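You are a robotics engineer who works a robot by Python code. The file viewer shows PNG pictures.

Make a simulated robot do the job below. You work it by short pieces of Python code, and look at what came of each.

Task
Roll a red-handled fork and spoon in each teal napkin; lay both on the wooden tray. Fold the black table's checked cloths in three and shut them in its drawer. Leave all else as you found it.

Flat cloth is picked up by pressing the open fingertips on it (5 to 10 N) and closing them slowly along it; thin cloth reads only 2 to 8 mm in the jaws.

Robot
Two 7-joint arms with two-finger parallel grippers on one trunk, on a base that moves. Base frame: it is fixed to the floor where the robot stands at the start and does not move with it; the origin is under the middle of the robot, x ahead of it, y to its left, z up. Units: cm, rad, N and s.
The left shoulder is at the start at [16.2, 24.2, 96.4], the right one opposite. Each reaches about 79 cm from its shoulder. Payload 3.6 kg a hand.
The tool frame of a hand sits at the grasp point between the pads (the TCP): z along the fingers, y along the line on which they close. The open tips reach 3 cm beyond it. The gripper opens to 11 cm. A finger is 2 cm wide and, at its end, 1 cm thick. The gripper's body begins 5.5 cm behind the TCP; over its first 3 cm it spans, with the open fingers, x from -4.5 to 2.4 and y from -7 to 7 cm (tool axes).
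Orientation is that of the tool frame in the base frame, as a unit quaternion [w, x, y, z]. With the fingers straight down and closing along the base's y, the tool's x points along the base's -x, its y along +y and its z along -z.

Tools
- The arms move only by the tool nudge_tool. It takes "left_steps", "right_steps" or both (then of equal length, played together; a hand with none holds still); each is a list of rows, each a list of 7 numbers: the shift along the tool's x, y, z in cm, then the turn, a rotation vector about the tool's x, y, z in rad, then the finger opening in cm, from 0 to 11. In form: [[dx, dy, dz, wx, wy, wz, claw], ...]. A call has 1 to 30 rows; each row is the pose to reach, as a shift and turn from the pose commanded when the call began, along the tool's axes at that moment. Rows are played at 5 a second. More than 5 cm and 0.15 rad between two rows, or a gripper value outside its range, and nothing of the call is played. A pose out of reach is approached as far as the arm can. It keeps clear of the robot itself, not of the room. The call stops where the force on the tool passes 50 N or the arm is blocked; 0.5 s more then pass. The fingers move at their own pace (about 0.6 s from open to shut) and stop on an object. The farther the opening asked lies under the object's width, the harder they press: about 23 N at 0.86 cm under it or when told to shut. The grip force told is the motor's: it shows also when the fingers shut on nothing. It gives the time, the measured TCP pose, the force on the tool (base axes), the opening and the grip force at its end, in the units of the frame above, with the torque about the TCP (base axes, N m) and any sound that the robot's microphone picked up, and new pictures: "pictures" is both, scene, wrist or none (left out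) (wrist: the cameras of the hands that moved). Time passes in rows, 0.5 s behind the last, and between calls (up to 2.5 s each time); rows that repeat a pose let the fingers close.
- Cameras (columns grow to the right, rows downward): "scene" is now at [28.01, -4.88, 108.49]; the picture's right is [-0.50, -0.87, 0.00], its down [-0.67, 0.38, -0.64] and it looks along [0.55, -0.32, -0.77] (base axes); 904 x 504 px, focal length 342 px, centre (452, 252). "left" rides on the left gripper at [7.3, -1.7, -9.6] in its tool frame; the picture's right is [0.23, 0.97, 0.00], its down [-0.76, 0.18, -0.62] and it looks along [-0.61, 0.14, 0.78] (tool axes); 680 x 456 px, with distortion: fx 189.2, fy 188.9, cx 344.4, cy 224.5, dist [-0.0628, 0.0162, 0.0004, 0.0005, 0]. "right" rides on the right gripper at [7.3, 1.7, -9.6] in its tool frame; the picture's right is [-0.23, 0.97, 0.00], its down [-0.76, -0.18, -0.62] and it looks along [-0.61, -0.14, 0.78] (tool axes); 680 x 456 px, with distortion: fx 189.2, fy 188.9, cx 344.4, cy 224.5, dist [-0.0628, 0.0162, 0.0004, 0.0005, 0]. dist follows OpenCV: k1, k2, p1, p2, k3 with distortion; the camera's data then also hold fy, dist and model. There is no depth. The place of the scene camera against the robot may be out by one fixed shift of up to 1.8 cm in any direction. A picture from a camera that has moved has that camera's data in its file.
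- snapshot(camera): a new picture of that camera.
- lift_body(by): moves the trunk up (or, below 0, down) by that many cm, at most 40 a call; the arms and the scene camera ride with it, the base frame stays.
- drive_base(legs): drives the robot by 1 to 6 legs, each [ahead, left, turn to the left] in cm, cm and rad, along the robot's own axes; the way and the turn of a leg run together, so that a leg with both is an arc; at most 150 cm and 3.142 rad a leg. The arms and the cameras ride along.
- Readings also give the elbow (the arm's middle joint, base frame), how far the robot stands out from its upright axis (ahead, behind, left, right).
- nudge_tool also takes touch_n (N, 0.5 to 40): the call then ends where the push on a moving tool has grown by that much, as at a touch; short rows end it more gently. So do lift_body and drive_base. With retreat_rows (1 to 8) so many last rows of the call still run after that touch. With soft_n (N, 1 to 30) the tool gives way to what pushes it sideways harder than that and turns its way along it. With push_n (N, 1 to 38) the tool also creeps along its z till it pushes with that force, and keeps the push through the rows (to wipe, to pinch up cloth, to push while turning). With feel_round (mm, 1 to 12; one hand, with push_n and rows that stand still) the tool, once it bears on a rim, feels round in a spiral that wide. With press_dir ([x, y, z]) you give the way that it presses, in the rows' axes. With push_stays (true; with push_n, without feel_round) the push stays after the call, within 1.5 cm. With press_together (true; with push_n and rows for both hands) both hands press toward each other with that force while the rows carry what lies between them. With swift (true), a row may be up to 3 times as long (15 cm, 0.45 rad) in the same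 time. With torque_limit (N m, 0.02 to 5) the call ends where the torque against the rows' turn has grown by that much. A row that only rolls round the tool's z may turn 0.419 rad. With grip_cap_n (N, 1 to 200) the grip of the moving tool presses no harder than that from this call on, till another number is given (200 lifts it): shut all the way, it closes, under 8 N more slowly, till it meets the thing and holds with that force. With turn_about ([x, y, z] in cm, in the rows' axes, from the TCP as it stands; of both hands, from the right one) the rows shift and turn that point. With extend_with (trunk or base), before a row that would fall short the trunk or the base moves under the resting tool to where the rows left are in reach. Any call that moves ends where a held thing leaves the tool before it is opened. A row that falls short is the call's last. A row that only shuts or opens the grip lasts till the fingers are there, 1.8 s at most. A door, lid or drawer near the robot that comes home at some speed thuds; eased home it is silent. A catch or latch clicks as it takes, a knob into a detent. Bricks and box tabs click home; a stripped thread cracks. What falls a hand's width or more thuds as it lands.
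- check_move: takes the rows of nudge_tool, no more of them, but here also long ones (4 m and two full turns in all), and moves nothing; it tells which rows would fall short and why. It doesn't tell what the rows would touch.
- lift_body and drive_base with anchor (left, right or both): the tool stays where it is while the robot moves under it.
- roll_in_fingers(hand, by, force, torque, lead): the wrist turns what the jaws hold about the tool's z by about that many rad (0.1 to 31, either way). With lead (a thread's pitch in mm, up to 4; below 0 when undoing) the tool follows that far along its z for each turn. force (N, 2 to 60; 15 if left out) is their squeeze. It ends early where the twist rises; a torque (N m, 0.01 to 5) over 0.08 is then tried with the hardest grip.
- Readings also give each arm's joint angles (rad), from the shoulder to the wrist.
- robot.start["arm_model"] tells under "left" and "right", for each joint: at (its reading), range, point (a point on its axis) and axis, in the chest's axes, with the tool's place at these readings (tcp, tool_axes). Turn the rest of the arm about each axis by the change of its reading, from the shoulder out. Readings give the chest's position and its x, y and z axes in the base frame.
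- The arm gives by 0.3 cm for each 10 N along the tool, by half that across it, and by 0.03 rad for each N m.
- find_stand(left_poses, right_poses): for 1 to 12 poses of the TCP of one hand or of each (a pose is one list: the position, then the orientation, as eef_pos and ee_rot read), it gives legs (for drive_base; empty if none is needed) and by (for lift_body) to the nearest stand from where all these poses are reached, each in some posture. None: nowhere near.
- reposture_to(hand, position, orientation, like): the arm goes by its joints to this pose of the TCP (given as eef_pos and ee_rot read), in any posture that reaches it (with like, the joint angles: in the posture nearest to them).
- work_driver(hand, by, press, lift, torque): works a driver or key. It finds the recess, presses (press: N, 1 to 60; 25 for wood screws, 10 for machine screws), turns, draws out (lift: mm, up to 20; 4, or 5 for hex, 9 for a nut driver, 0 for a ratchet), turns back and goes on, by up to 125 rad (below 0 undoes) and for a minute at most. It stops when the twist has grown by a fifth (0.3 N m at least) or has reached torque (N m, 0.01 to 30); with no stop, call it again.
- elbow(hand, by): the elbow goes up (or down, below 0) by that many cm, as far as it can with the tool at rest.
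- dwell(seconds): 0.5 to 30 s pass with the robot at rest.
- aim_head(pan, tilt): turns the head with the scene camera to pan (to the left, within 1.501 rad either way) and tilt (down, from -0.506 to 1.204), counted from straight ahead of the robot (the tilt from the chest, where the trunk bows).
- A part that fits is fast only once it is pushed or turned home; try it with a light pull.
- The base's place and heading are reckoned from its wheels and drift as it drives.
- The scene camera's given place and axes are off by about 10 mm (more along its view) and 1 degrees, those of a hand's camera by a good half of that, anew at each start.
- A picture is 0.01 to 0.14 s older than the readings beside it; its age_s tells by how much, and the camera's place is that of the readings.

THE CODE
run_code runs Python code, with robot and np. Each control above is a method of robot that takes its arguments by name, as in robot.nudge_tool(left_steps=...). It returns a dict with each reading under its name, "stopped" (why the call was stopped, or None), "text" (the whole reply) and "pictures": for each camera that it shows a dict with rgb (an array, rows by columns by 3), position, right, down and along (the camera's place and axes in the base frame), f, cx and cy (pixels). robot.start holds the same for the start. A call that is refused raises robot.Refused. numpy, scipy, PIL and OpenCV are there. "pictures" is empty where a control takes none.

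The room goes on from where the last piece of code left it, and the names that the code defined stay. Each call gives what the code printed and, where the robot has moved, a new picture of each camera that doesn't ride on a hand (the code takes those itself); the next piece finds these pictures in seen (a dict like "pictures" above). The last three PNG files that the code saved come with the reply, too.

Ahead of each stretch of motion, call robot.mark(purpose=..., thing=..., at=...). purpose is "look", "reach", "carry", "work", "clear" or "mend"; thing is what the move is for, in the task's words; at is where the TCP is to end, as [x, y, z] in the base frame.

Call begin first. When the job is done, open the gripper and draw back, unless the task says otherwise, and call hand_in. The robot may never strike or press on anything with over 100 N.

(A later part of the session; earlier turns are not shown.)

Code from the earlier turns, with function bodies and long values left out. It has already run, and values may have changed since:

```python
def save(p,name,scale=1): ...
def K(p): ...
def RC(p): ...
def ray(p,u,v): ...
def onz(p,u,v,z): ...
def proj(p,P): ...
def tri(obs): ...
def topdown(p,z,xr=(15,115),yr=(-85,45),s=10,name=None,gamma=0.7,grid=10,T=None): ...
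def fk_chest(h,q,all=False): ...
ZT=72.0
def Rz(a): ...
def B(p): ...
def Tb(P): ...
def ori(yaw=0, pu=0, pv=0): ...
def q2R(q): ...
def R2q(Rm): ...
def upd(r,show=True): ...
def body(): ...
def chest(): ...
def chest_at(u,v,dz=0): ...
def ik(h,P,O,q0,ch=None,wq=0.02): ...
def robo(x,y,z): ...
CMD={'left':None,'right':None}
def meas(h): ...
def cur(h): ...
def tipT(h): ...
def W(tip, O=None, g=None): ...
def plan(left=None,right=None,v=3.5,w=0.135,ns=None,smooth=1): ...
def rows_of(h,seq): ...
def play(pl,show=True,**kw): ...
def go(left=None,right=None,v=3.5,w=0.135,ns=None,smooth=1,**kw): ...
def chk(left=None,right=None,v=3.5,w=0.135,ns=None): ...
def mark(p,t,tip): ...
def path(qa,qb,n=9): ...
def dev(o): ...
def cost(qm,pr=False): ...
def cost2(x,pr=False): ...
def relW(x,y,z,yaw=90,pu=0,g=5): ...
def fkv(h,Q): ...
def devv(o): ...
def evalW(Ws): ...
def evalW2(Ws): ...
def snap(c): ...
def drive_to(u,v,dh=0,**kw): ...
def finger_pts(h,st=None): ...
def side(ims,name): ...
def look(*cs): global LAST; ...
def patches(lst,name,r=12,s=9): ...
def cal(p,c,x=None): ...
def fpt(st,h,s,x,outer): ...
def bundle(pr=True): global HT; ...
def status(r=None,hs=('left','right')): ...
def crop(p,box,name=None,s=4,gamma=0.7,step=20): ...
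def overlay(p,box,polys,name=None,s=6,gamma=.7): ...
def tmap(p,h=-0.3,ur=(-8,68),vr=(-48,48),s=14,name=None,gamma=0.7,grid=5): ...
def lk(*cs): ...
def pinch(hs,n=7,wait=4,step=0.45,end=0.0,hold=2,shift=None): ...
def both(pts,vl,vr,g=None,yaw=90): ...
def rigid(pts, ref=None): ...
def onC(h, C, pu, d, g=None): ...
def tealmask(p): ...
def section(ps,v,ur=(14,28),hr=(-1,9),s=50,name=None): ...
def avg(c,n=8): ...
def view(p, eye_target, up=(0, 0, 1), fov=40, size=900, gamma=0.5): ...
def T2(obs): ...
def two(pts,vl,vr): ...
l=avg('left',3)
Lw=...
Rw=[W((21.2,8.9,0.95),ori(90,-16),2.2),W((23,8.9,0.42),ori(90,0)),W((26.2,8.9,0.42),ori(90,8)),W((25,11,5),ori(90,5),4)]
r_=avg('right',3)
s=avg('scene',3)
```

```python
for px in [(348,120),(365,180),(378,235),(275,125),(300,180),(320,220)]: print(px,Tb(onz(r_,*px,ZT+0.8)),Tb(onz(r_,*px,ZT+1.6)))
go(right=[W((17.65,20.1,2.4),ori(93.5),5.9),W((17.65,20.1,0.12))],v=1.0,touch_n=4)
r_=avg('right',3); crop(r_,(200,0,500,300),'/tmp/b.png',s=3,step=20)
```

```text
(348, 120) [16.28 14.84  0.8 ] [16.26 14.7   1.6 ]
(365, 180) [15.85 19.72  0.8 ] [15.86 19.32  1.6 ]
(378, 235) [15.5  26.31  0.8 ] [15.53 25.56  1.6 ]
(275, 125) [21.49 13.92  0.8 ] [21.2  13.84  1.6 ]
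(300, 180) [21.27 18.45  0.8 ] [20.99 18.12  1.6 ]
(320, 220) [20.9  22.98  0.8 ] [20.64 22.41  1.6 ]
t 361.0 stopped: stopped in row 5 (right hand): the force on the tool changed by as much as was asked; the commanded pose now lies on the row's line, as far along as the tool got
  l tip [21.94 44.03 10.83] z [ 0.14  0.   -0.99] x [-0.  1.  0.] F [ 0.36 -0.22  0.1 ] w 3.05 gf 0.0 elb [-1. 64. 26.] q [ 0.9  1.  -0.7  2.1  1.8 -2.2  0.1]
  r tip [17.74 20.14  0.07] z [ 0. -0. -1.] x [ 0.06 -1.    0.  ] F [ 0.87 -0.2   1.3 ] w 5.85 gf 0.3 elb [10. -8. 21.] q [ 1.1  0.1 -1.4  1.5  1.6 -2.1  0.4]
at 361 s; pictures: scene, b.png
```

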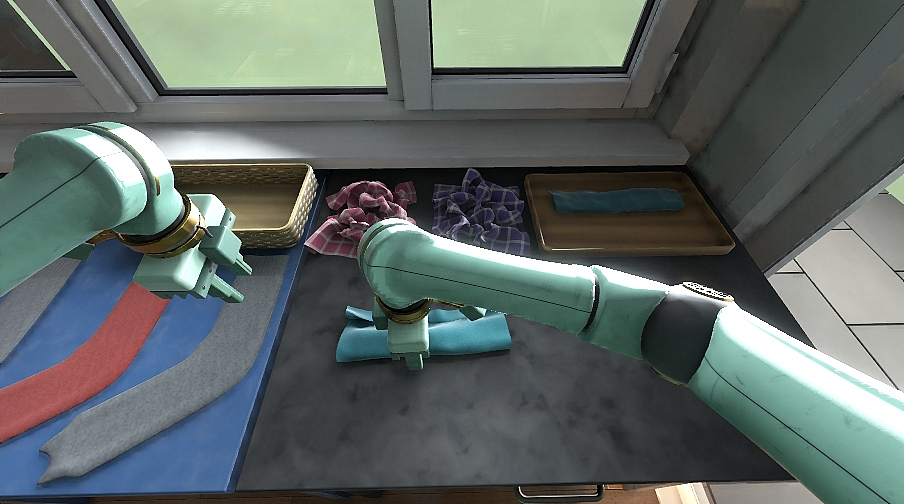

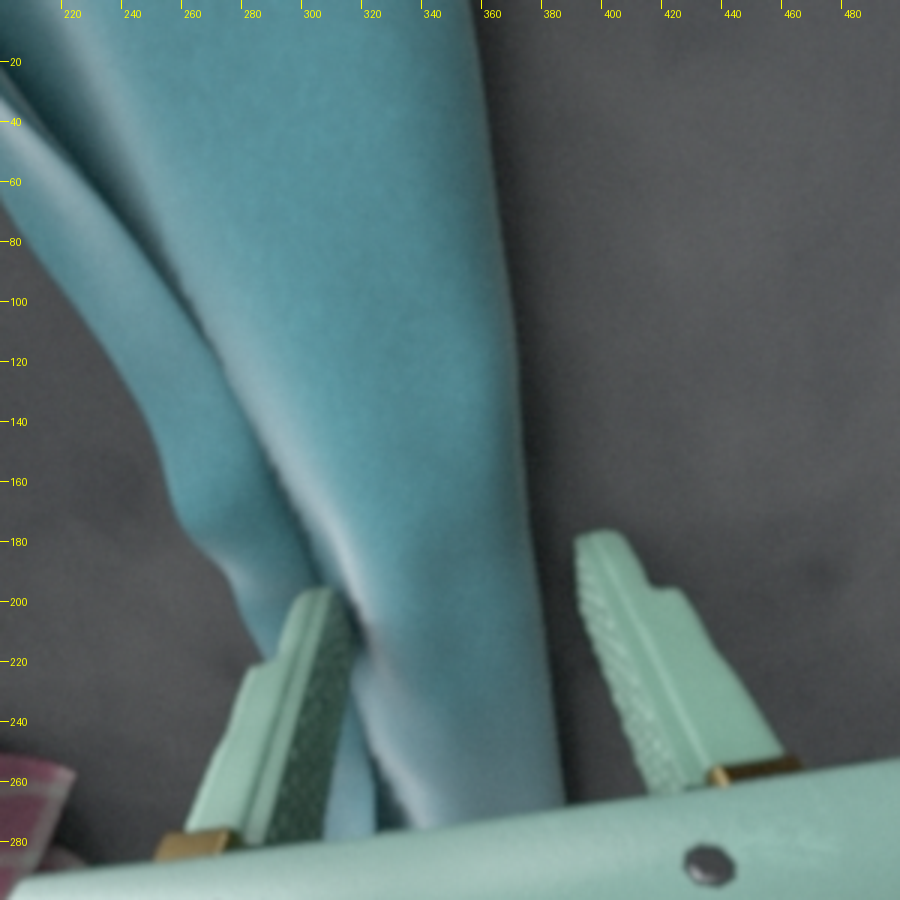

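```python
CMD['right']=None
go(right=[W((17.9,20.14,0.22),None,5.2),W((18.15,20.14,0.22),None,0),W(None,None,0)],ns=[1,5,3],smooth=0,grip_cap_n=9)
r_=avg('right',3); s=avg('scene',3)
crop(r_,(200,0,500,300),'/tmp/b.png',s=3,step=20)
tmap(s,1.0,(6,34),(0,38),s=24,name='/tmp/a.png',grid=2)
```

```text
t 364.8 stopped: None
  l tip [21.95 44.05 10.82] z [ 0.14  0.   -0.99] x [-0.  1.  0.] F [ 0.36 -0.22  0.1 ] w 3.05 gf 0.0 elb [-1. 64. 26.] q [ 0.9  1.  -0.7  2.1  1.8 -2.2  0.1]
  r tip [18.05 20.07  0.19] z [-0. -0. -1.] x [ 0.06 -1.    0.  ] F [-0.12  0.07  0.  ] w 1.98 gf 8.8 elb [10. -8. 21.] q [ 1.1  0.1 -1.4  1.5  1.6 -2.1  0.4]
  extra {'left_mean force': [0.24, -0.42, 0.04], 'right_mean force': [0.02, -0.11, -0.13]}
at 365 s; pictures: scene, b.png, a.png
```

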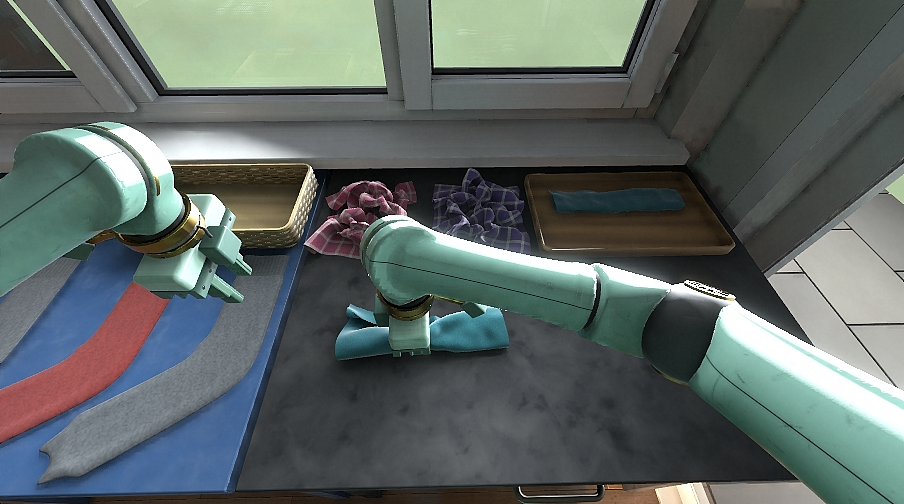

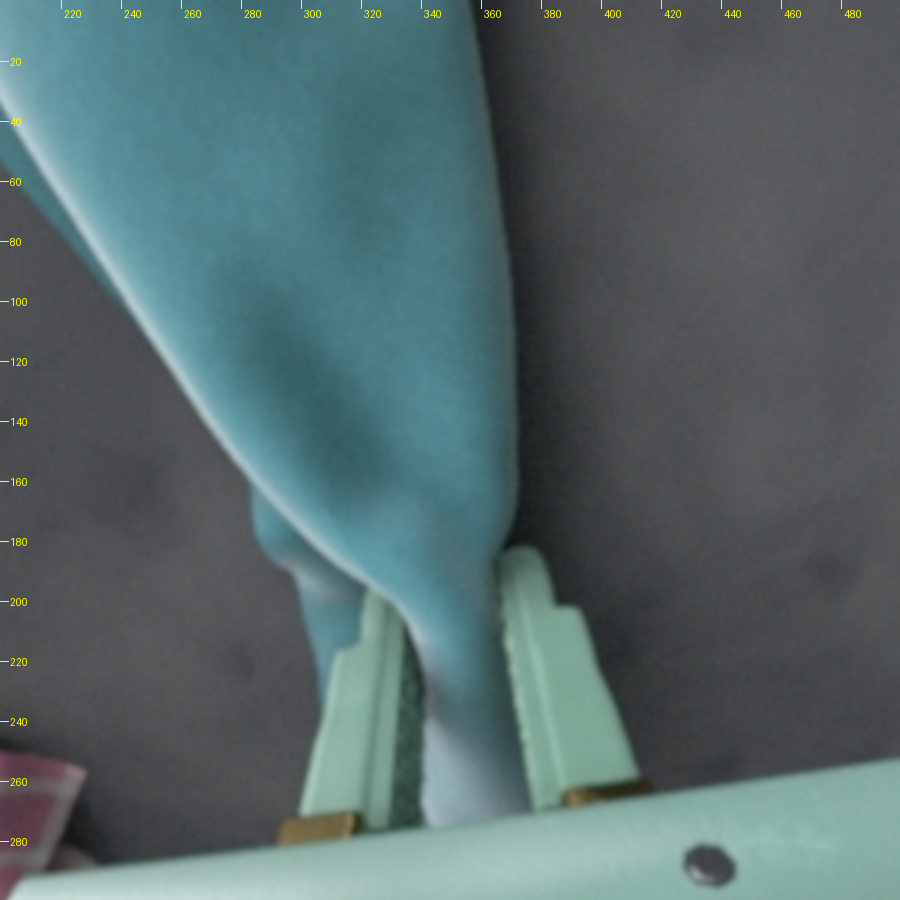

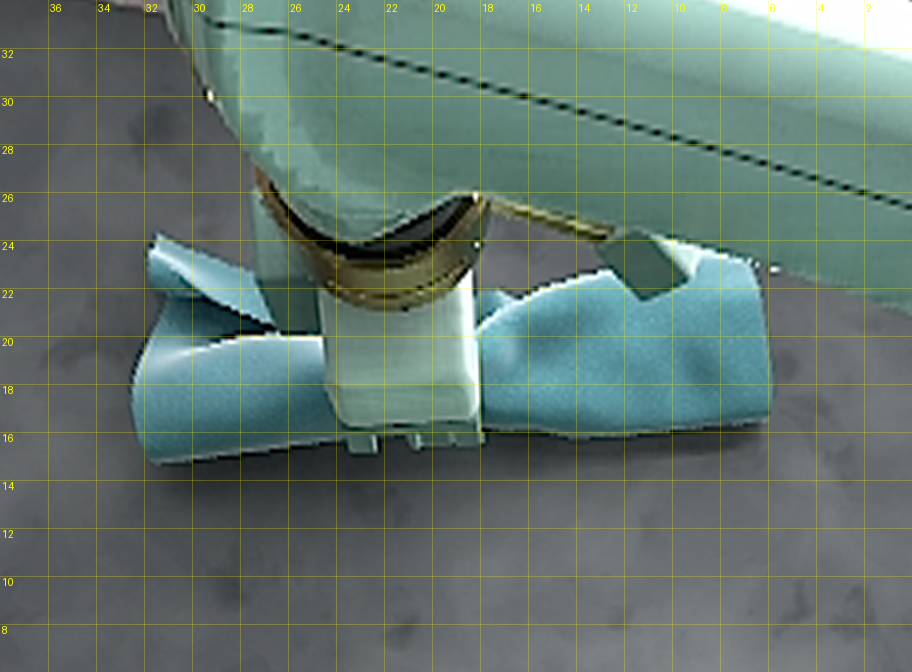

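```python
mark('carry','rolled teal napkin to the wooden tray',(42,-19,1.5))
go(right=[W((18.2,20.1,2.0)),W((20,18,7),ori(92))],left=[W((21.5,43.5,10.5),ori(-90,6,-12)),W((20.5,42,9),ori(-90,0,-35))],v=1.5)
r_=avg('right',3); s=avg('scene',3); l=avg('left',3)
side([crop(r_,(160,0,500,300),s=2.2,step=20),crop(l,(260,130,440,290),s=4.1,step=20)],'/tmp/b.png')
crop(s,(310,240,570,380),'/tmp/a.png',s=4,step=20)
```

```text
t 366.5 stopped: None
  l tip [20.47 42.04  8.88] z [ 0.   -0.57 -0.82] x [ 0.01  0.82 -0.57] F [ 0.34 -0.12  0.5 ] w 3.05 gf 0.0 elb [-6. 65. 24.] q [ 0.5  1.  -0.4  1.9  2.1 -1.8 -0.6]
  r tip [19.99 17.86  6.97] z [-0.  0. -1.] x [ 0.04 -1.   -0.  ] F [ 0.29  0.07 -0.9 ] w 1.98 gf 8.4 elb [ 12. -10.  25.] q [ 1.3  0.1 -1.3  1.6  1.8 -2.2  0.5]
at 367 s; pictures: scene, b.png, a.png
```

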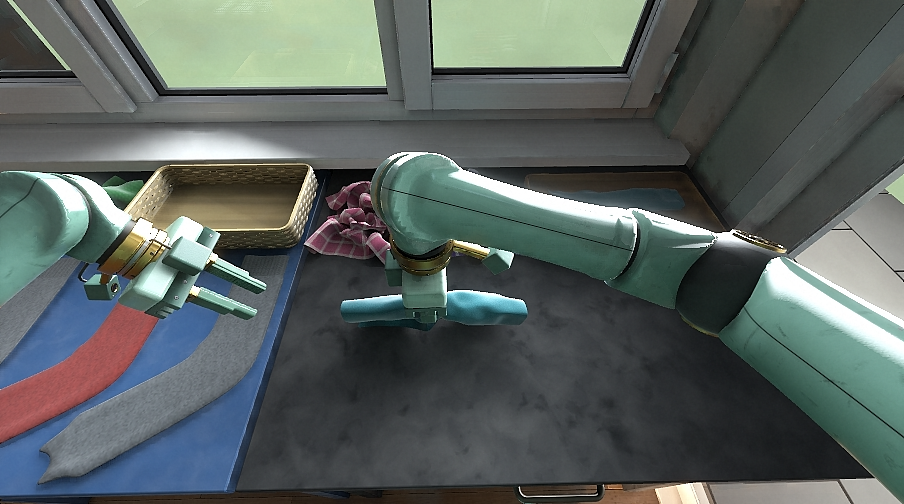

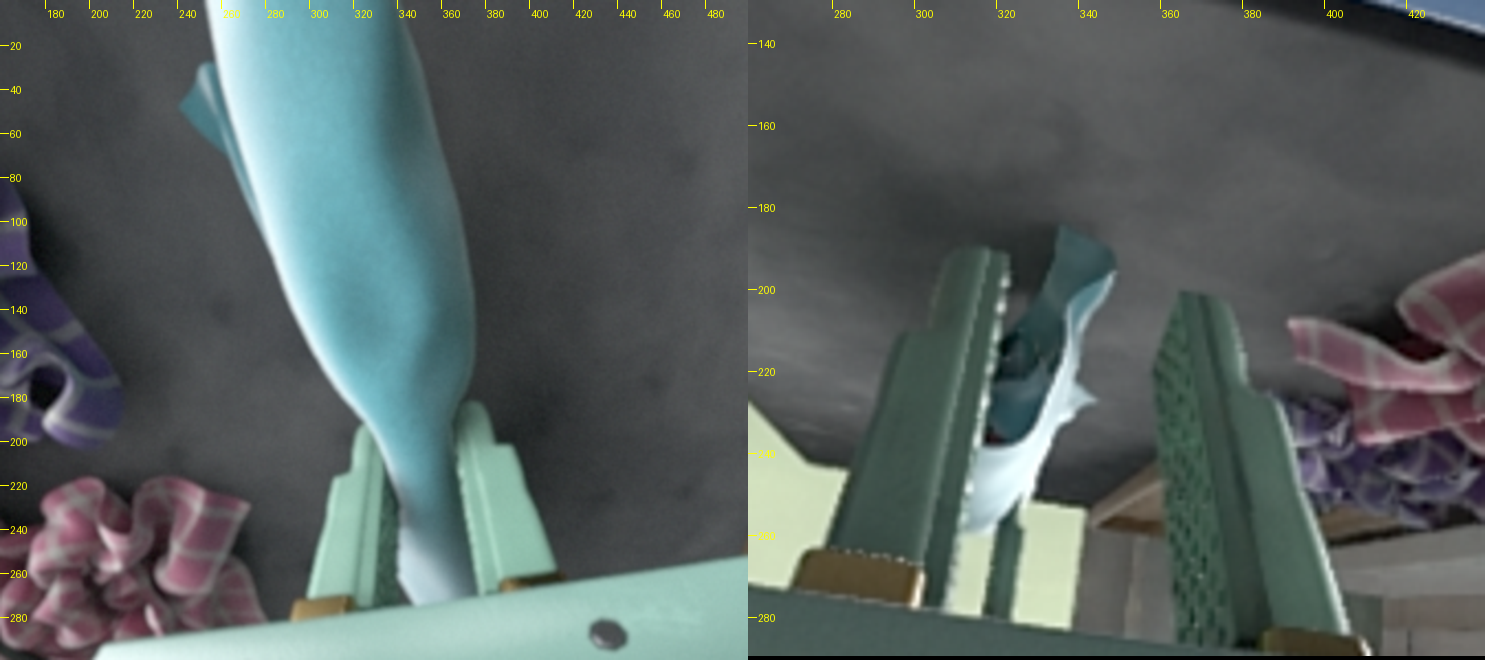

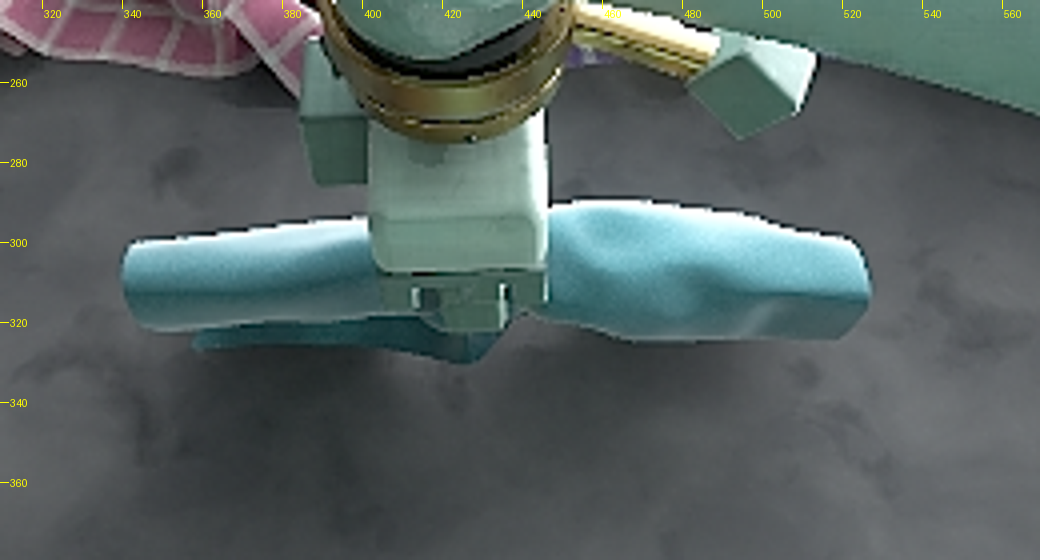

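```python
s=avg('scene',4); tmap(s,0.6,(30,60),(-42,0),s=24,name='/tmp/a.png',grid=2)
Rw=[W((26,5,10.5),ori(90,10)),W((33,-12,11.5),ori(90,22)),W((36.8,-19,10.5),ori(90,30)),W((37.2,-19,7.6),ori(90,33)),W((43.0,-19,2.6),ori(90,35))]
chk(right=Rw)
```

```text
18 rows: every row is in reach
at 367 s; pictures: scene, a.png
```

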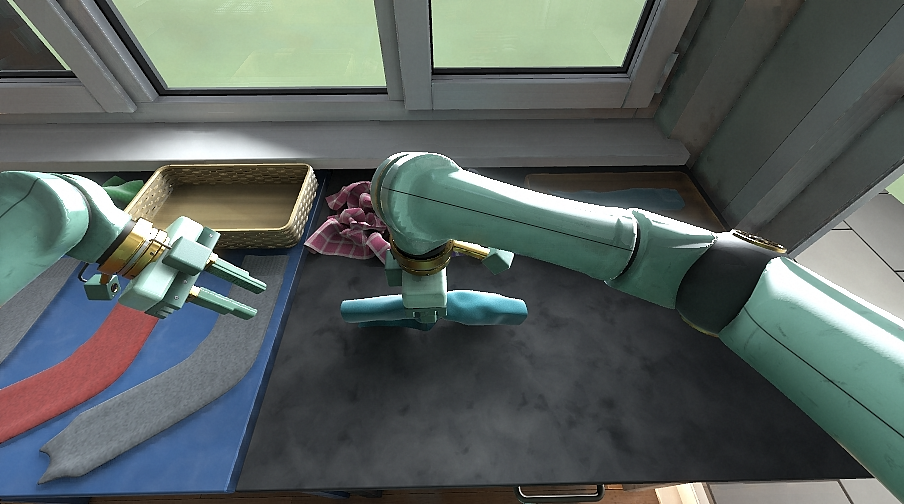

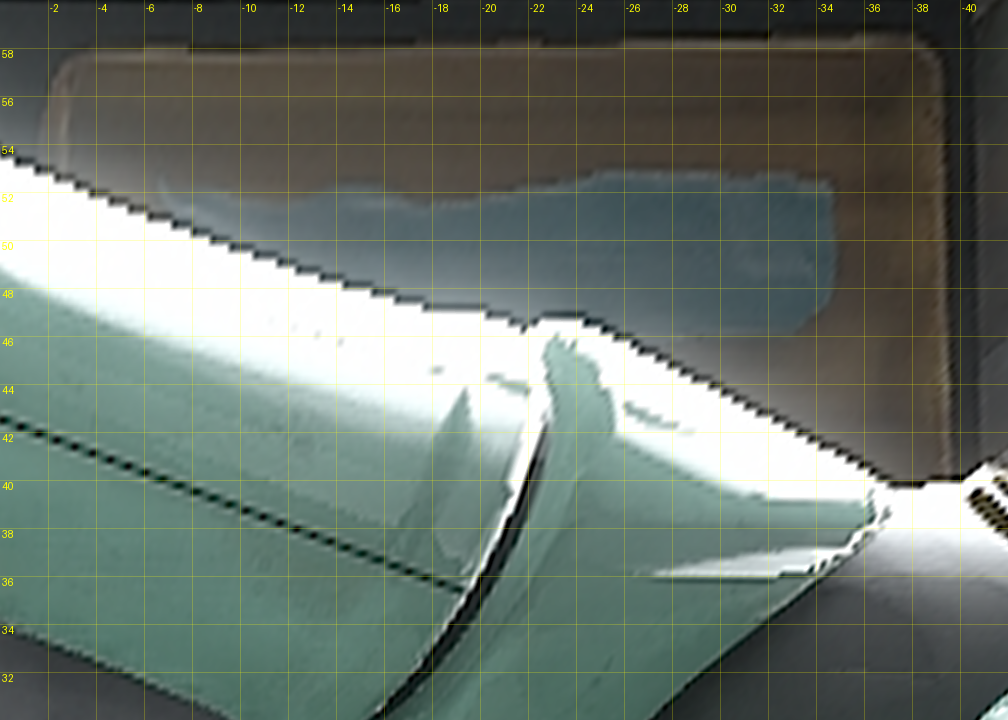

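```python
Lw=[W((23,32,11),ori(-90,5,-35)),W((28,20,11),ori(-90,10,-35)),W((31,15,10),ori(-90,12,-35))]
go(left=Lw,right=Rw[:3],v=[3,3,2.5])
r_=avg('right',3); s=avg('scene',3); l=avg('left',3)
side([crop(r_,(160,0,500,300),s=2.2,step=20),crop(l,(280,160,460,300),s=4.1,step=20)],'/tmp/b.png')
```

```text
t 370.5 stopped: None
  l tip [30.92 15.06  9.74] z [ 0.19 -0.57 -0.8 ] x [ 0.06  0.82 -0.57] F [ 0.41 -0.42  0.4 ] w 3.05 gf 0.0 elb [ 7. 46. 18.] q [ 0.9  0.3 -0.7  1.6  1.5 -1.7 -0.2]
  r tip [ 36.84 -19.11  10.35] z [ 0.5   0.   -0.87] x [ 0. -1. -0.] F [ 0.85  0.31 -1.4 ] w 1.98 gf 8.9 elb [  0. -32.  27.] q [ 1.   0.9 -0.8  1.7  1.3 -1.5 -0.5]
at 371 s; pictures: scene, b.png
```

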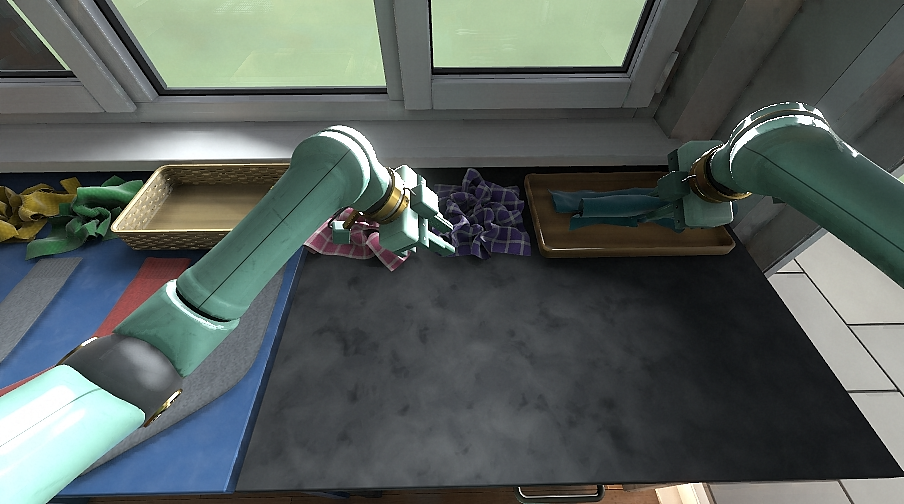

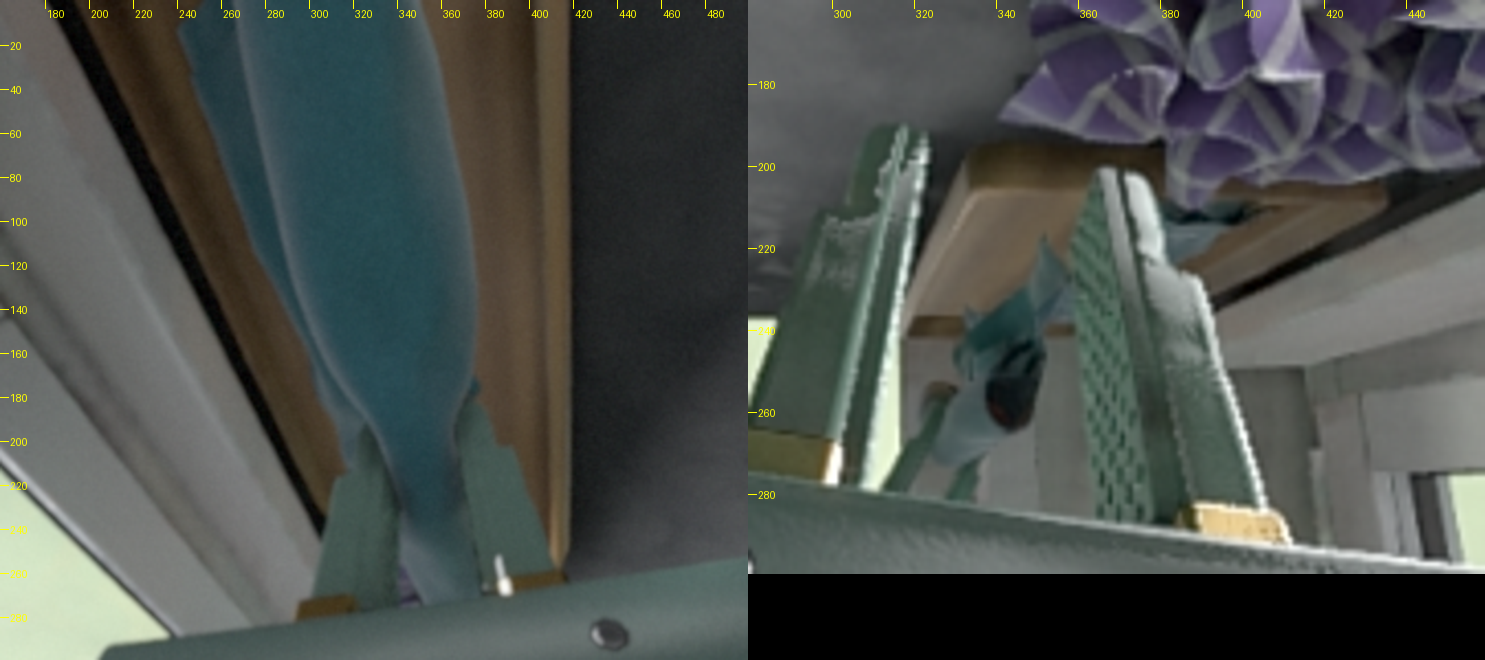

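```python
s=avg('scene',8); crop(s,(545,170,745,265),'/tmp/a.png',s=6,step=10,gamma=0.55)
print(T2([(l,352,217),(s,571,229)]),T2([(l,343,264),(s,581,199)]))
```

```text
(array([39.1, -8.1,  3. ]), [0.3, 0.3]) (array([36.3, -6.3, 12.9]), [0.0, 0.0])
at 371 s; pictures: a.png
```

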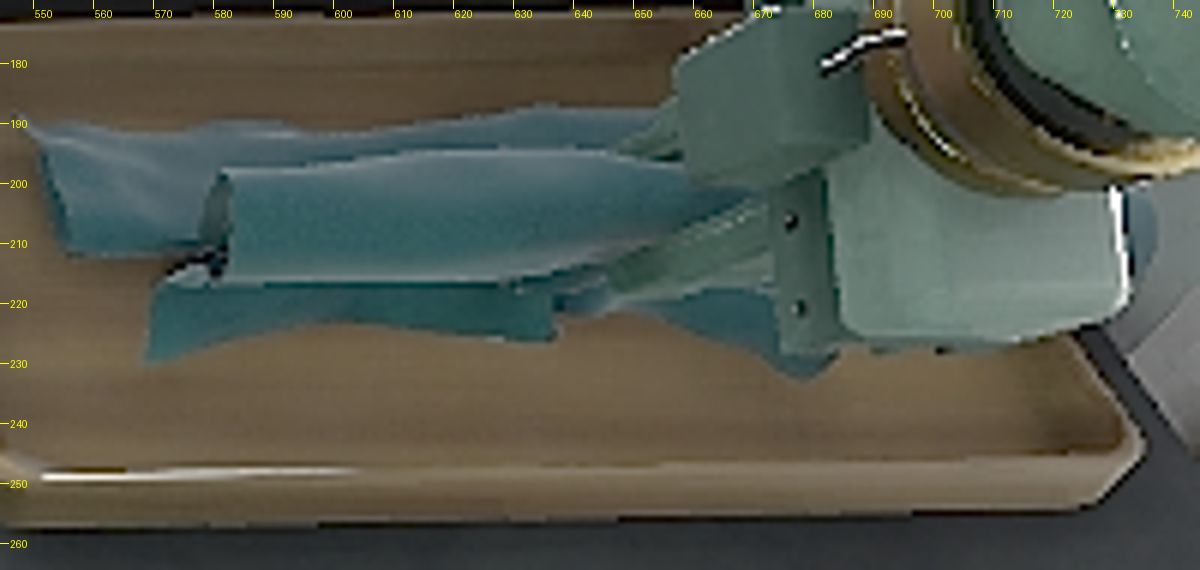

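```python
go(right=[W((35.2,-19,8.6),ori(90,32)),W((36.6,-19,6.2),ori(90,33)),W((40,-19,3.9),ori(90,35)),W((43.2,-19,2.7),ori(90,35))],v=1.1,show=False)
go(right=[W((43.4,-19,1.3))],v=0.35,touch_n=2.5,smooth=0)
r_=avg('right',3); s=avg('scene',6); l=avg('left',4)
side([crop(r_,(160,0,500,300),s=2.2,step=20,gamma=0.55),crop(l,(300,180,420,280),s=6,step=20,gamma=0.55)],'/tmp/b.png')
crop(s,(535,170,745,265),'/tmp/a.png',s=6,step=10,gamma=0.55)
```

```text
t 375.5 stopped: stopped in row 5 (right hand): the force on the tool changed by as much as was asked; the commanded pose now lies on the row's line, as far along as the tool got
  l tip [30.95 15.02  9.78] z [ 0.19 -0.57 -0.8 ] x [ 0.06  0.82 -0.57] F [-0.07 -0.12  0.3 ] w 3.05 gf 0.1 elb [ 7. 46. 18.] q [ 0.9  0.3 -0.7  1.6  1.5 -1.7 -0.2]
  r tip [ 43.36 -19.03   1.63] z [ 0.58  0.   -0.82] x [ 0. -1. -0.] F [ 0.83  0.4  -0.6 ] w 1.98 gf 7.9 elb [  3. -27.  23.] q [ 1.   0.7 -0.8  1.3  1.  -1.1 -0.8]
at 376 s; pictures: scene, b.png, a.png
```

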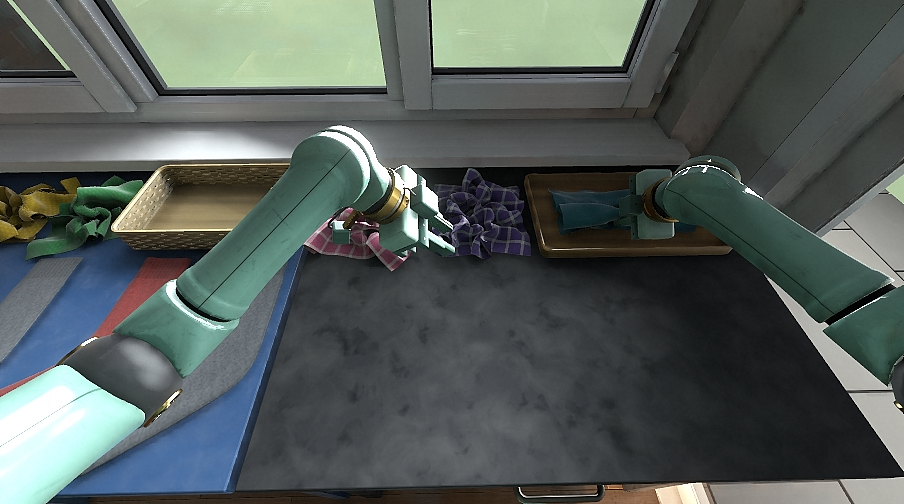

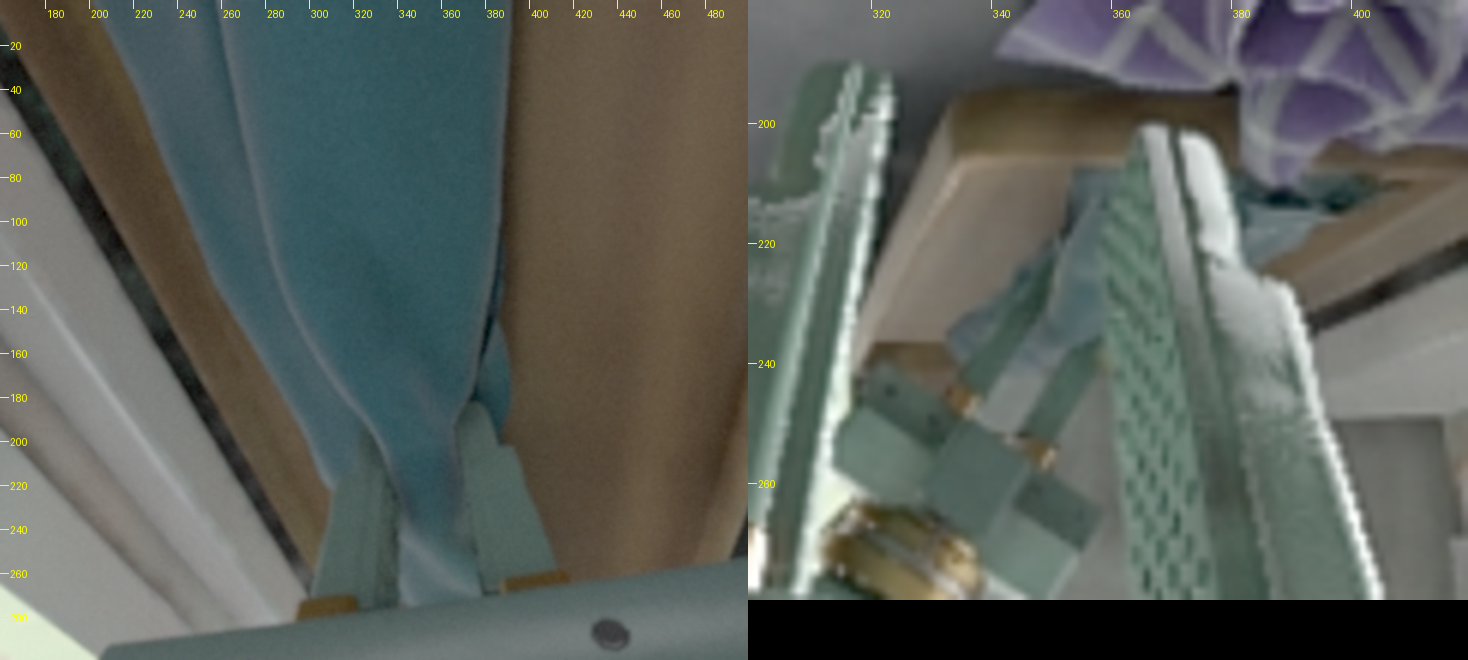

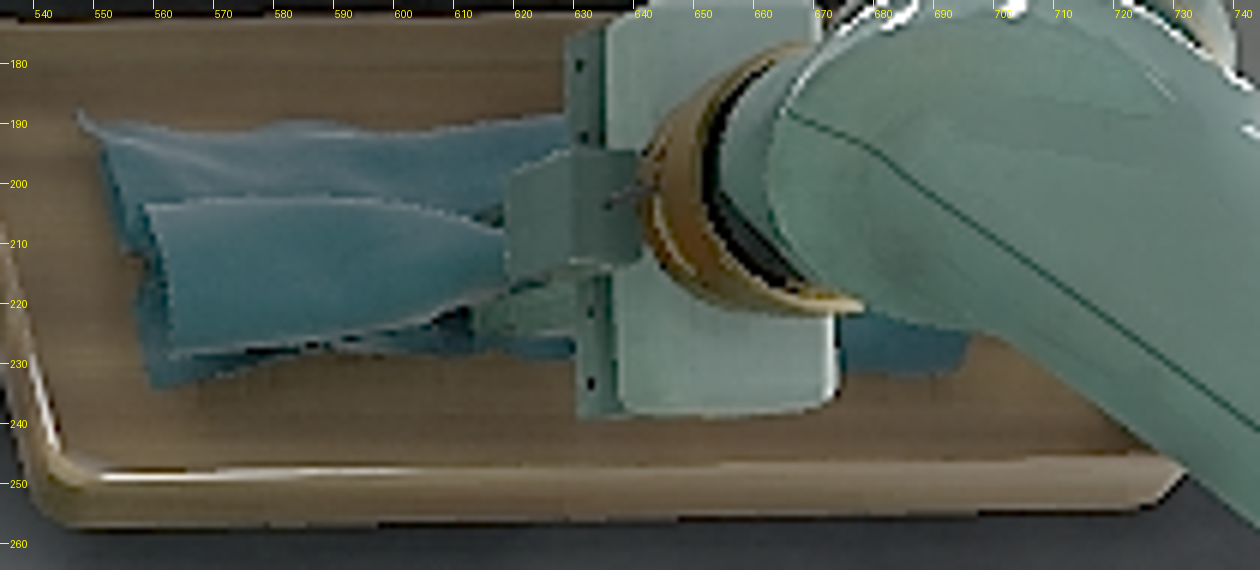

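```python
CMD['right']=None
t0=tipT('right'); zz=np.array([0.574,0,-0.819])
mark('clear','rolled teal napkin',t0-7*zz)
go(right=[W(t0+[0,0,0.15],None,2.3),W(t0+[0,0,0.62],None,3.6),W(t0+[0,0,0.9]-2.0*zz,None,4.2),W(t0+[0,0,1.5]-6*zz,None,4.2),W((34,-14,11),ori(90,25),3.4)],v=[1,1,0.8,1.5,3],ns=[1,3,0,0,0],grip_cap_n=200,smooth=0)
r_=avg('right',4); s=avg('scene',6); l=avg('left',4)
side([crop(r_,(120,0,460,300),s=2.2,step=20,gamma=0.55),crop(l,(300,180,420,280),s=6,step=20,gamma=0.55)],'/tmp/b.png')
crop(s,(535,170,745,265),'/tmp/a.png',s=6,step=10,gamma=0.55)
```

```text
t 378.9 stopped: None
  l tip [30.97 14.99  9.78] z [ 0.19 -0.57 -0.8 ] x [ 0.06  0.82 -0.57] F [ 0.19 -0.37  0.7 ] w 3.05 gf 0.0 elb [ 7. 46. 18.] q [ 0.9  0.3 -0.7  1.6  1.5 -1.7 -0.2]
  r tip [ 34.11 -14.07  11.03] z [ 0.42 -0.   -0.91] x [-0. -1.  0.] F [ 0.9   0.11 -0.8 ] w 3.33 gf 0.0 elb [  2. -31.  27.] q [ 1.1  0.9 -0.9  1.8  1.4 -1.7 -0.3]
at 379 s; pictures: scene, b.png, a.png
```

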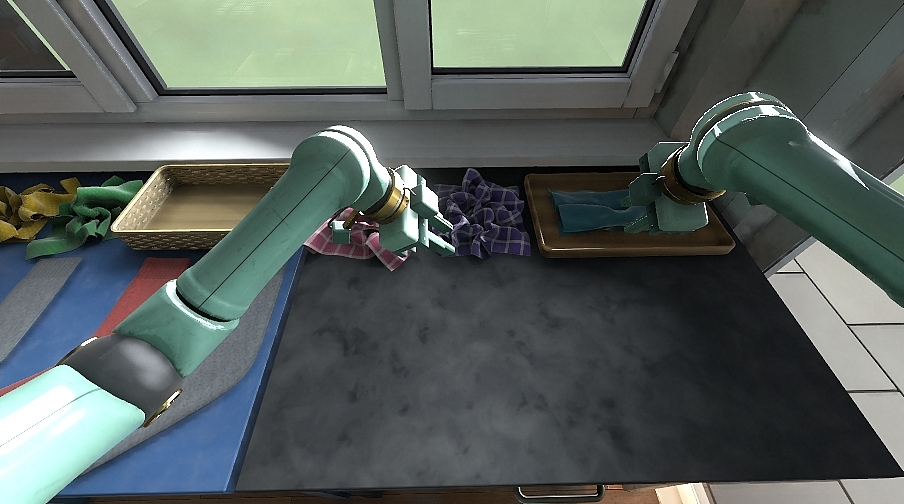

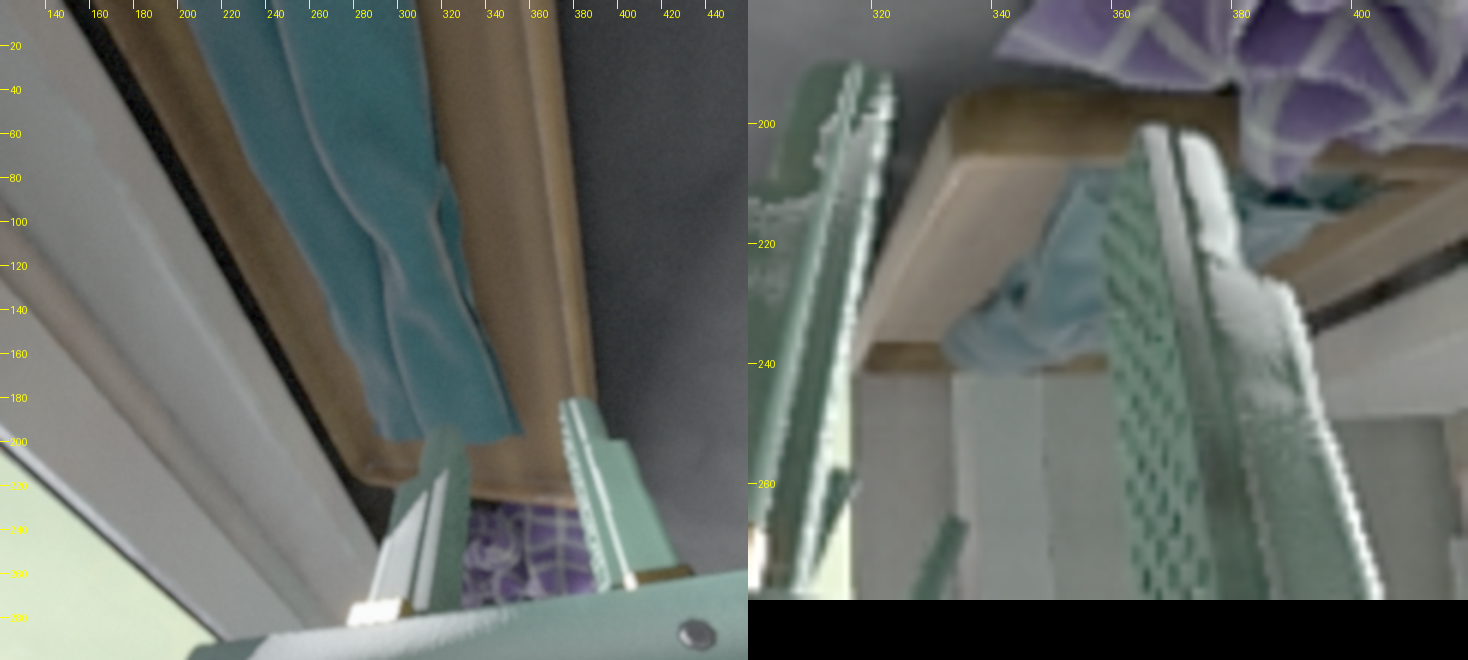

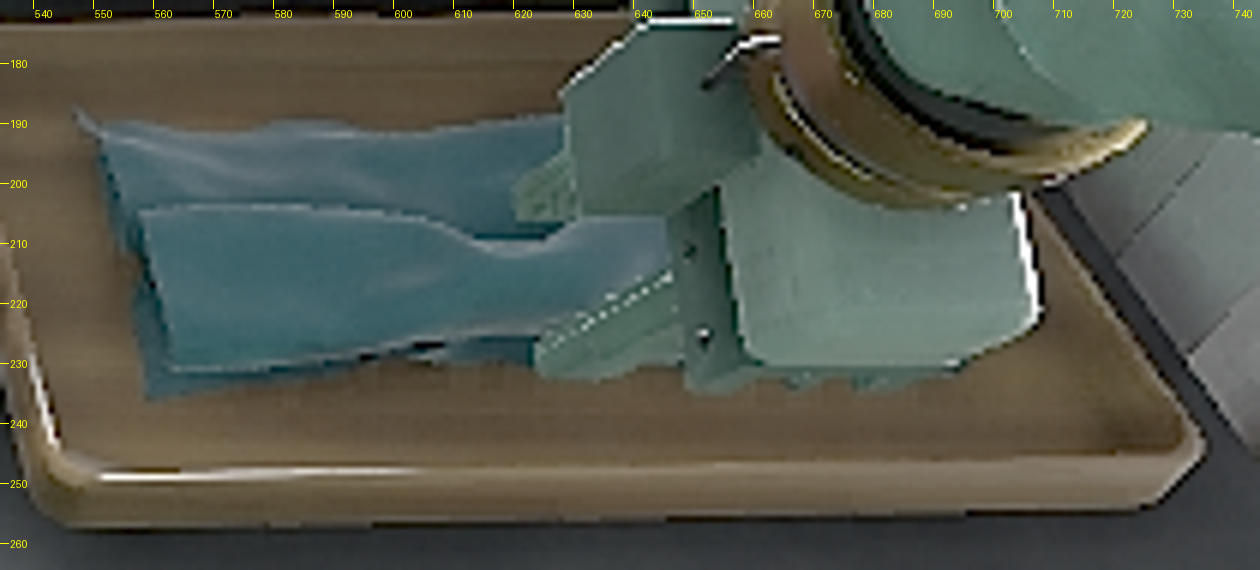

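```python
l=avg('left',8); s=avg('scene',8)
crop(l,(300,0,680,240),'/tmp/a.png',s=3.2,step=20,gamma=0.7)
tmap(l,1.0,(28,62),(-4,46),s=24,name='/tmp/b.png',grid=2)
crop(s,(420,160,545,265),'/tmp/c.png',s=9,step=10,gamma=0.6)
```

```text
at 379 s; pictures: a.png, b.png, c.png
```

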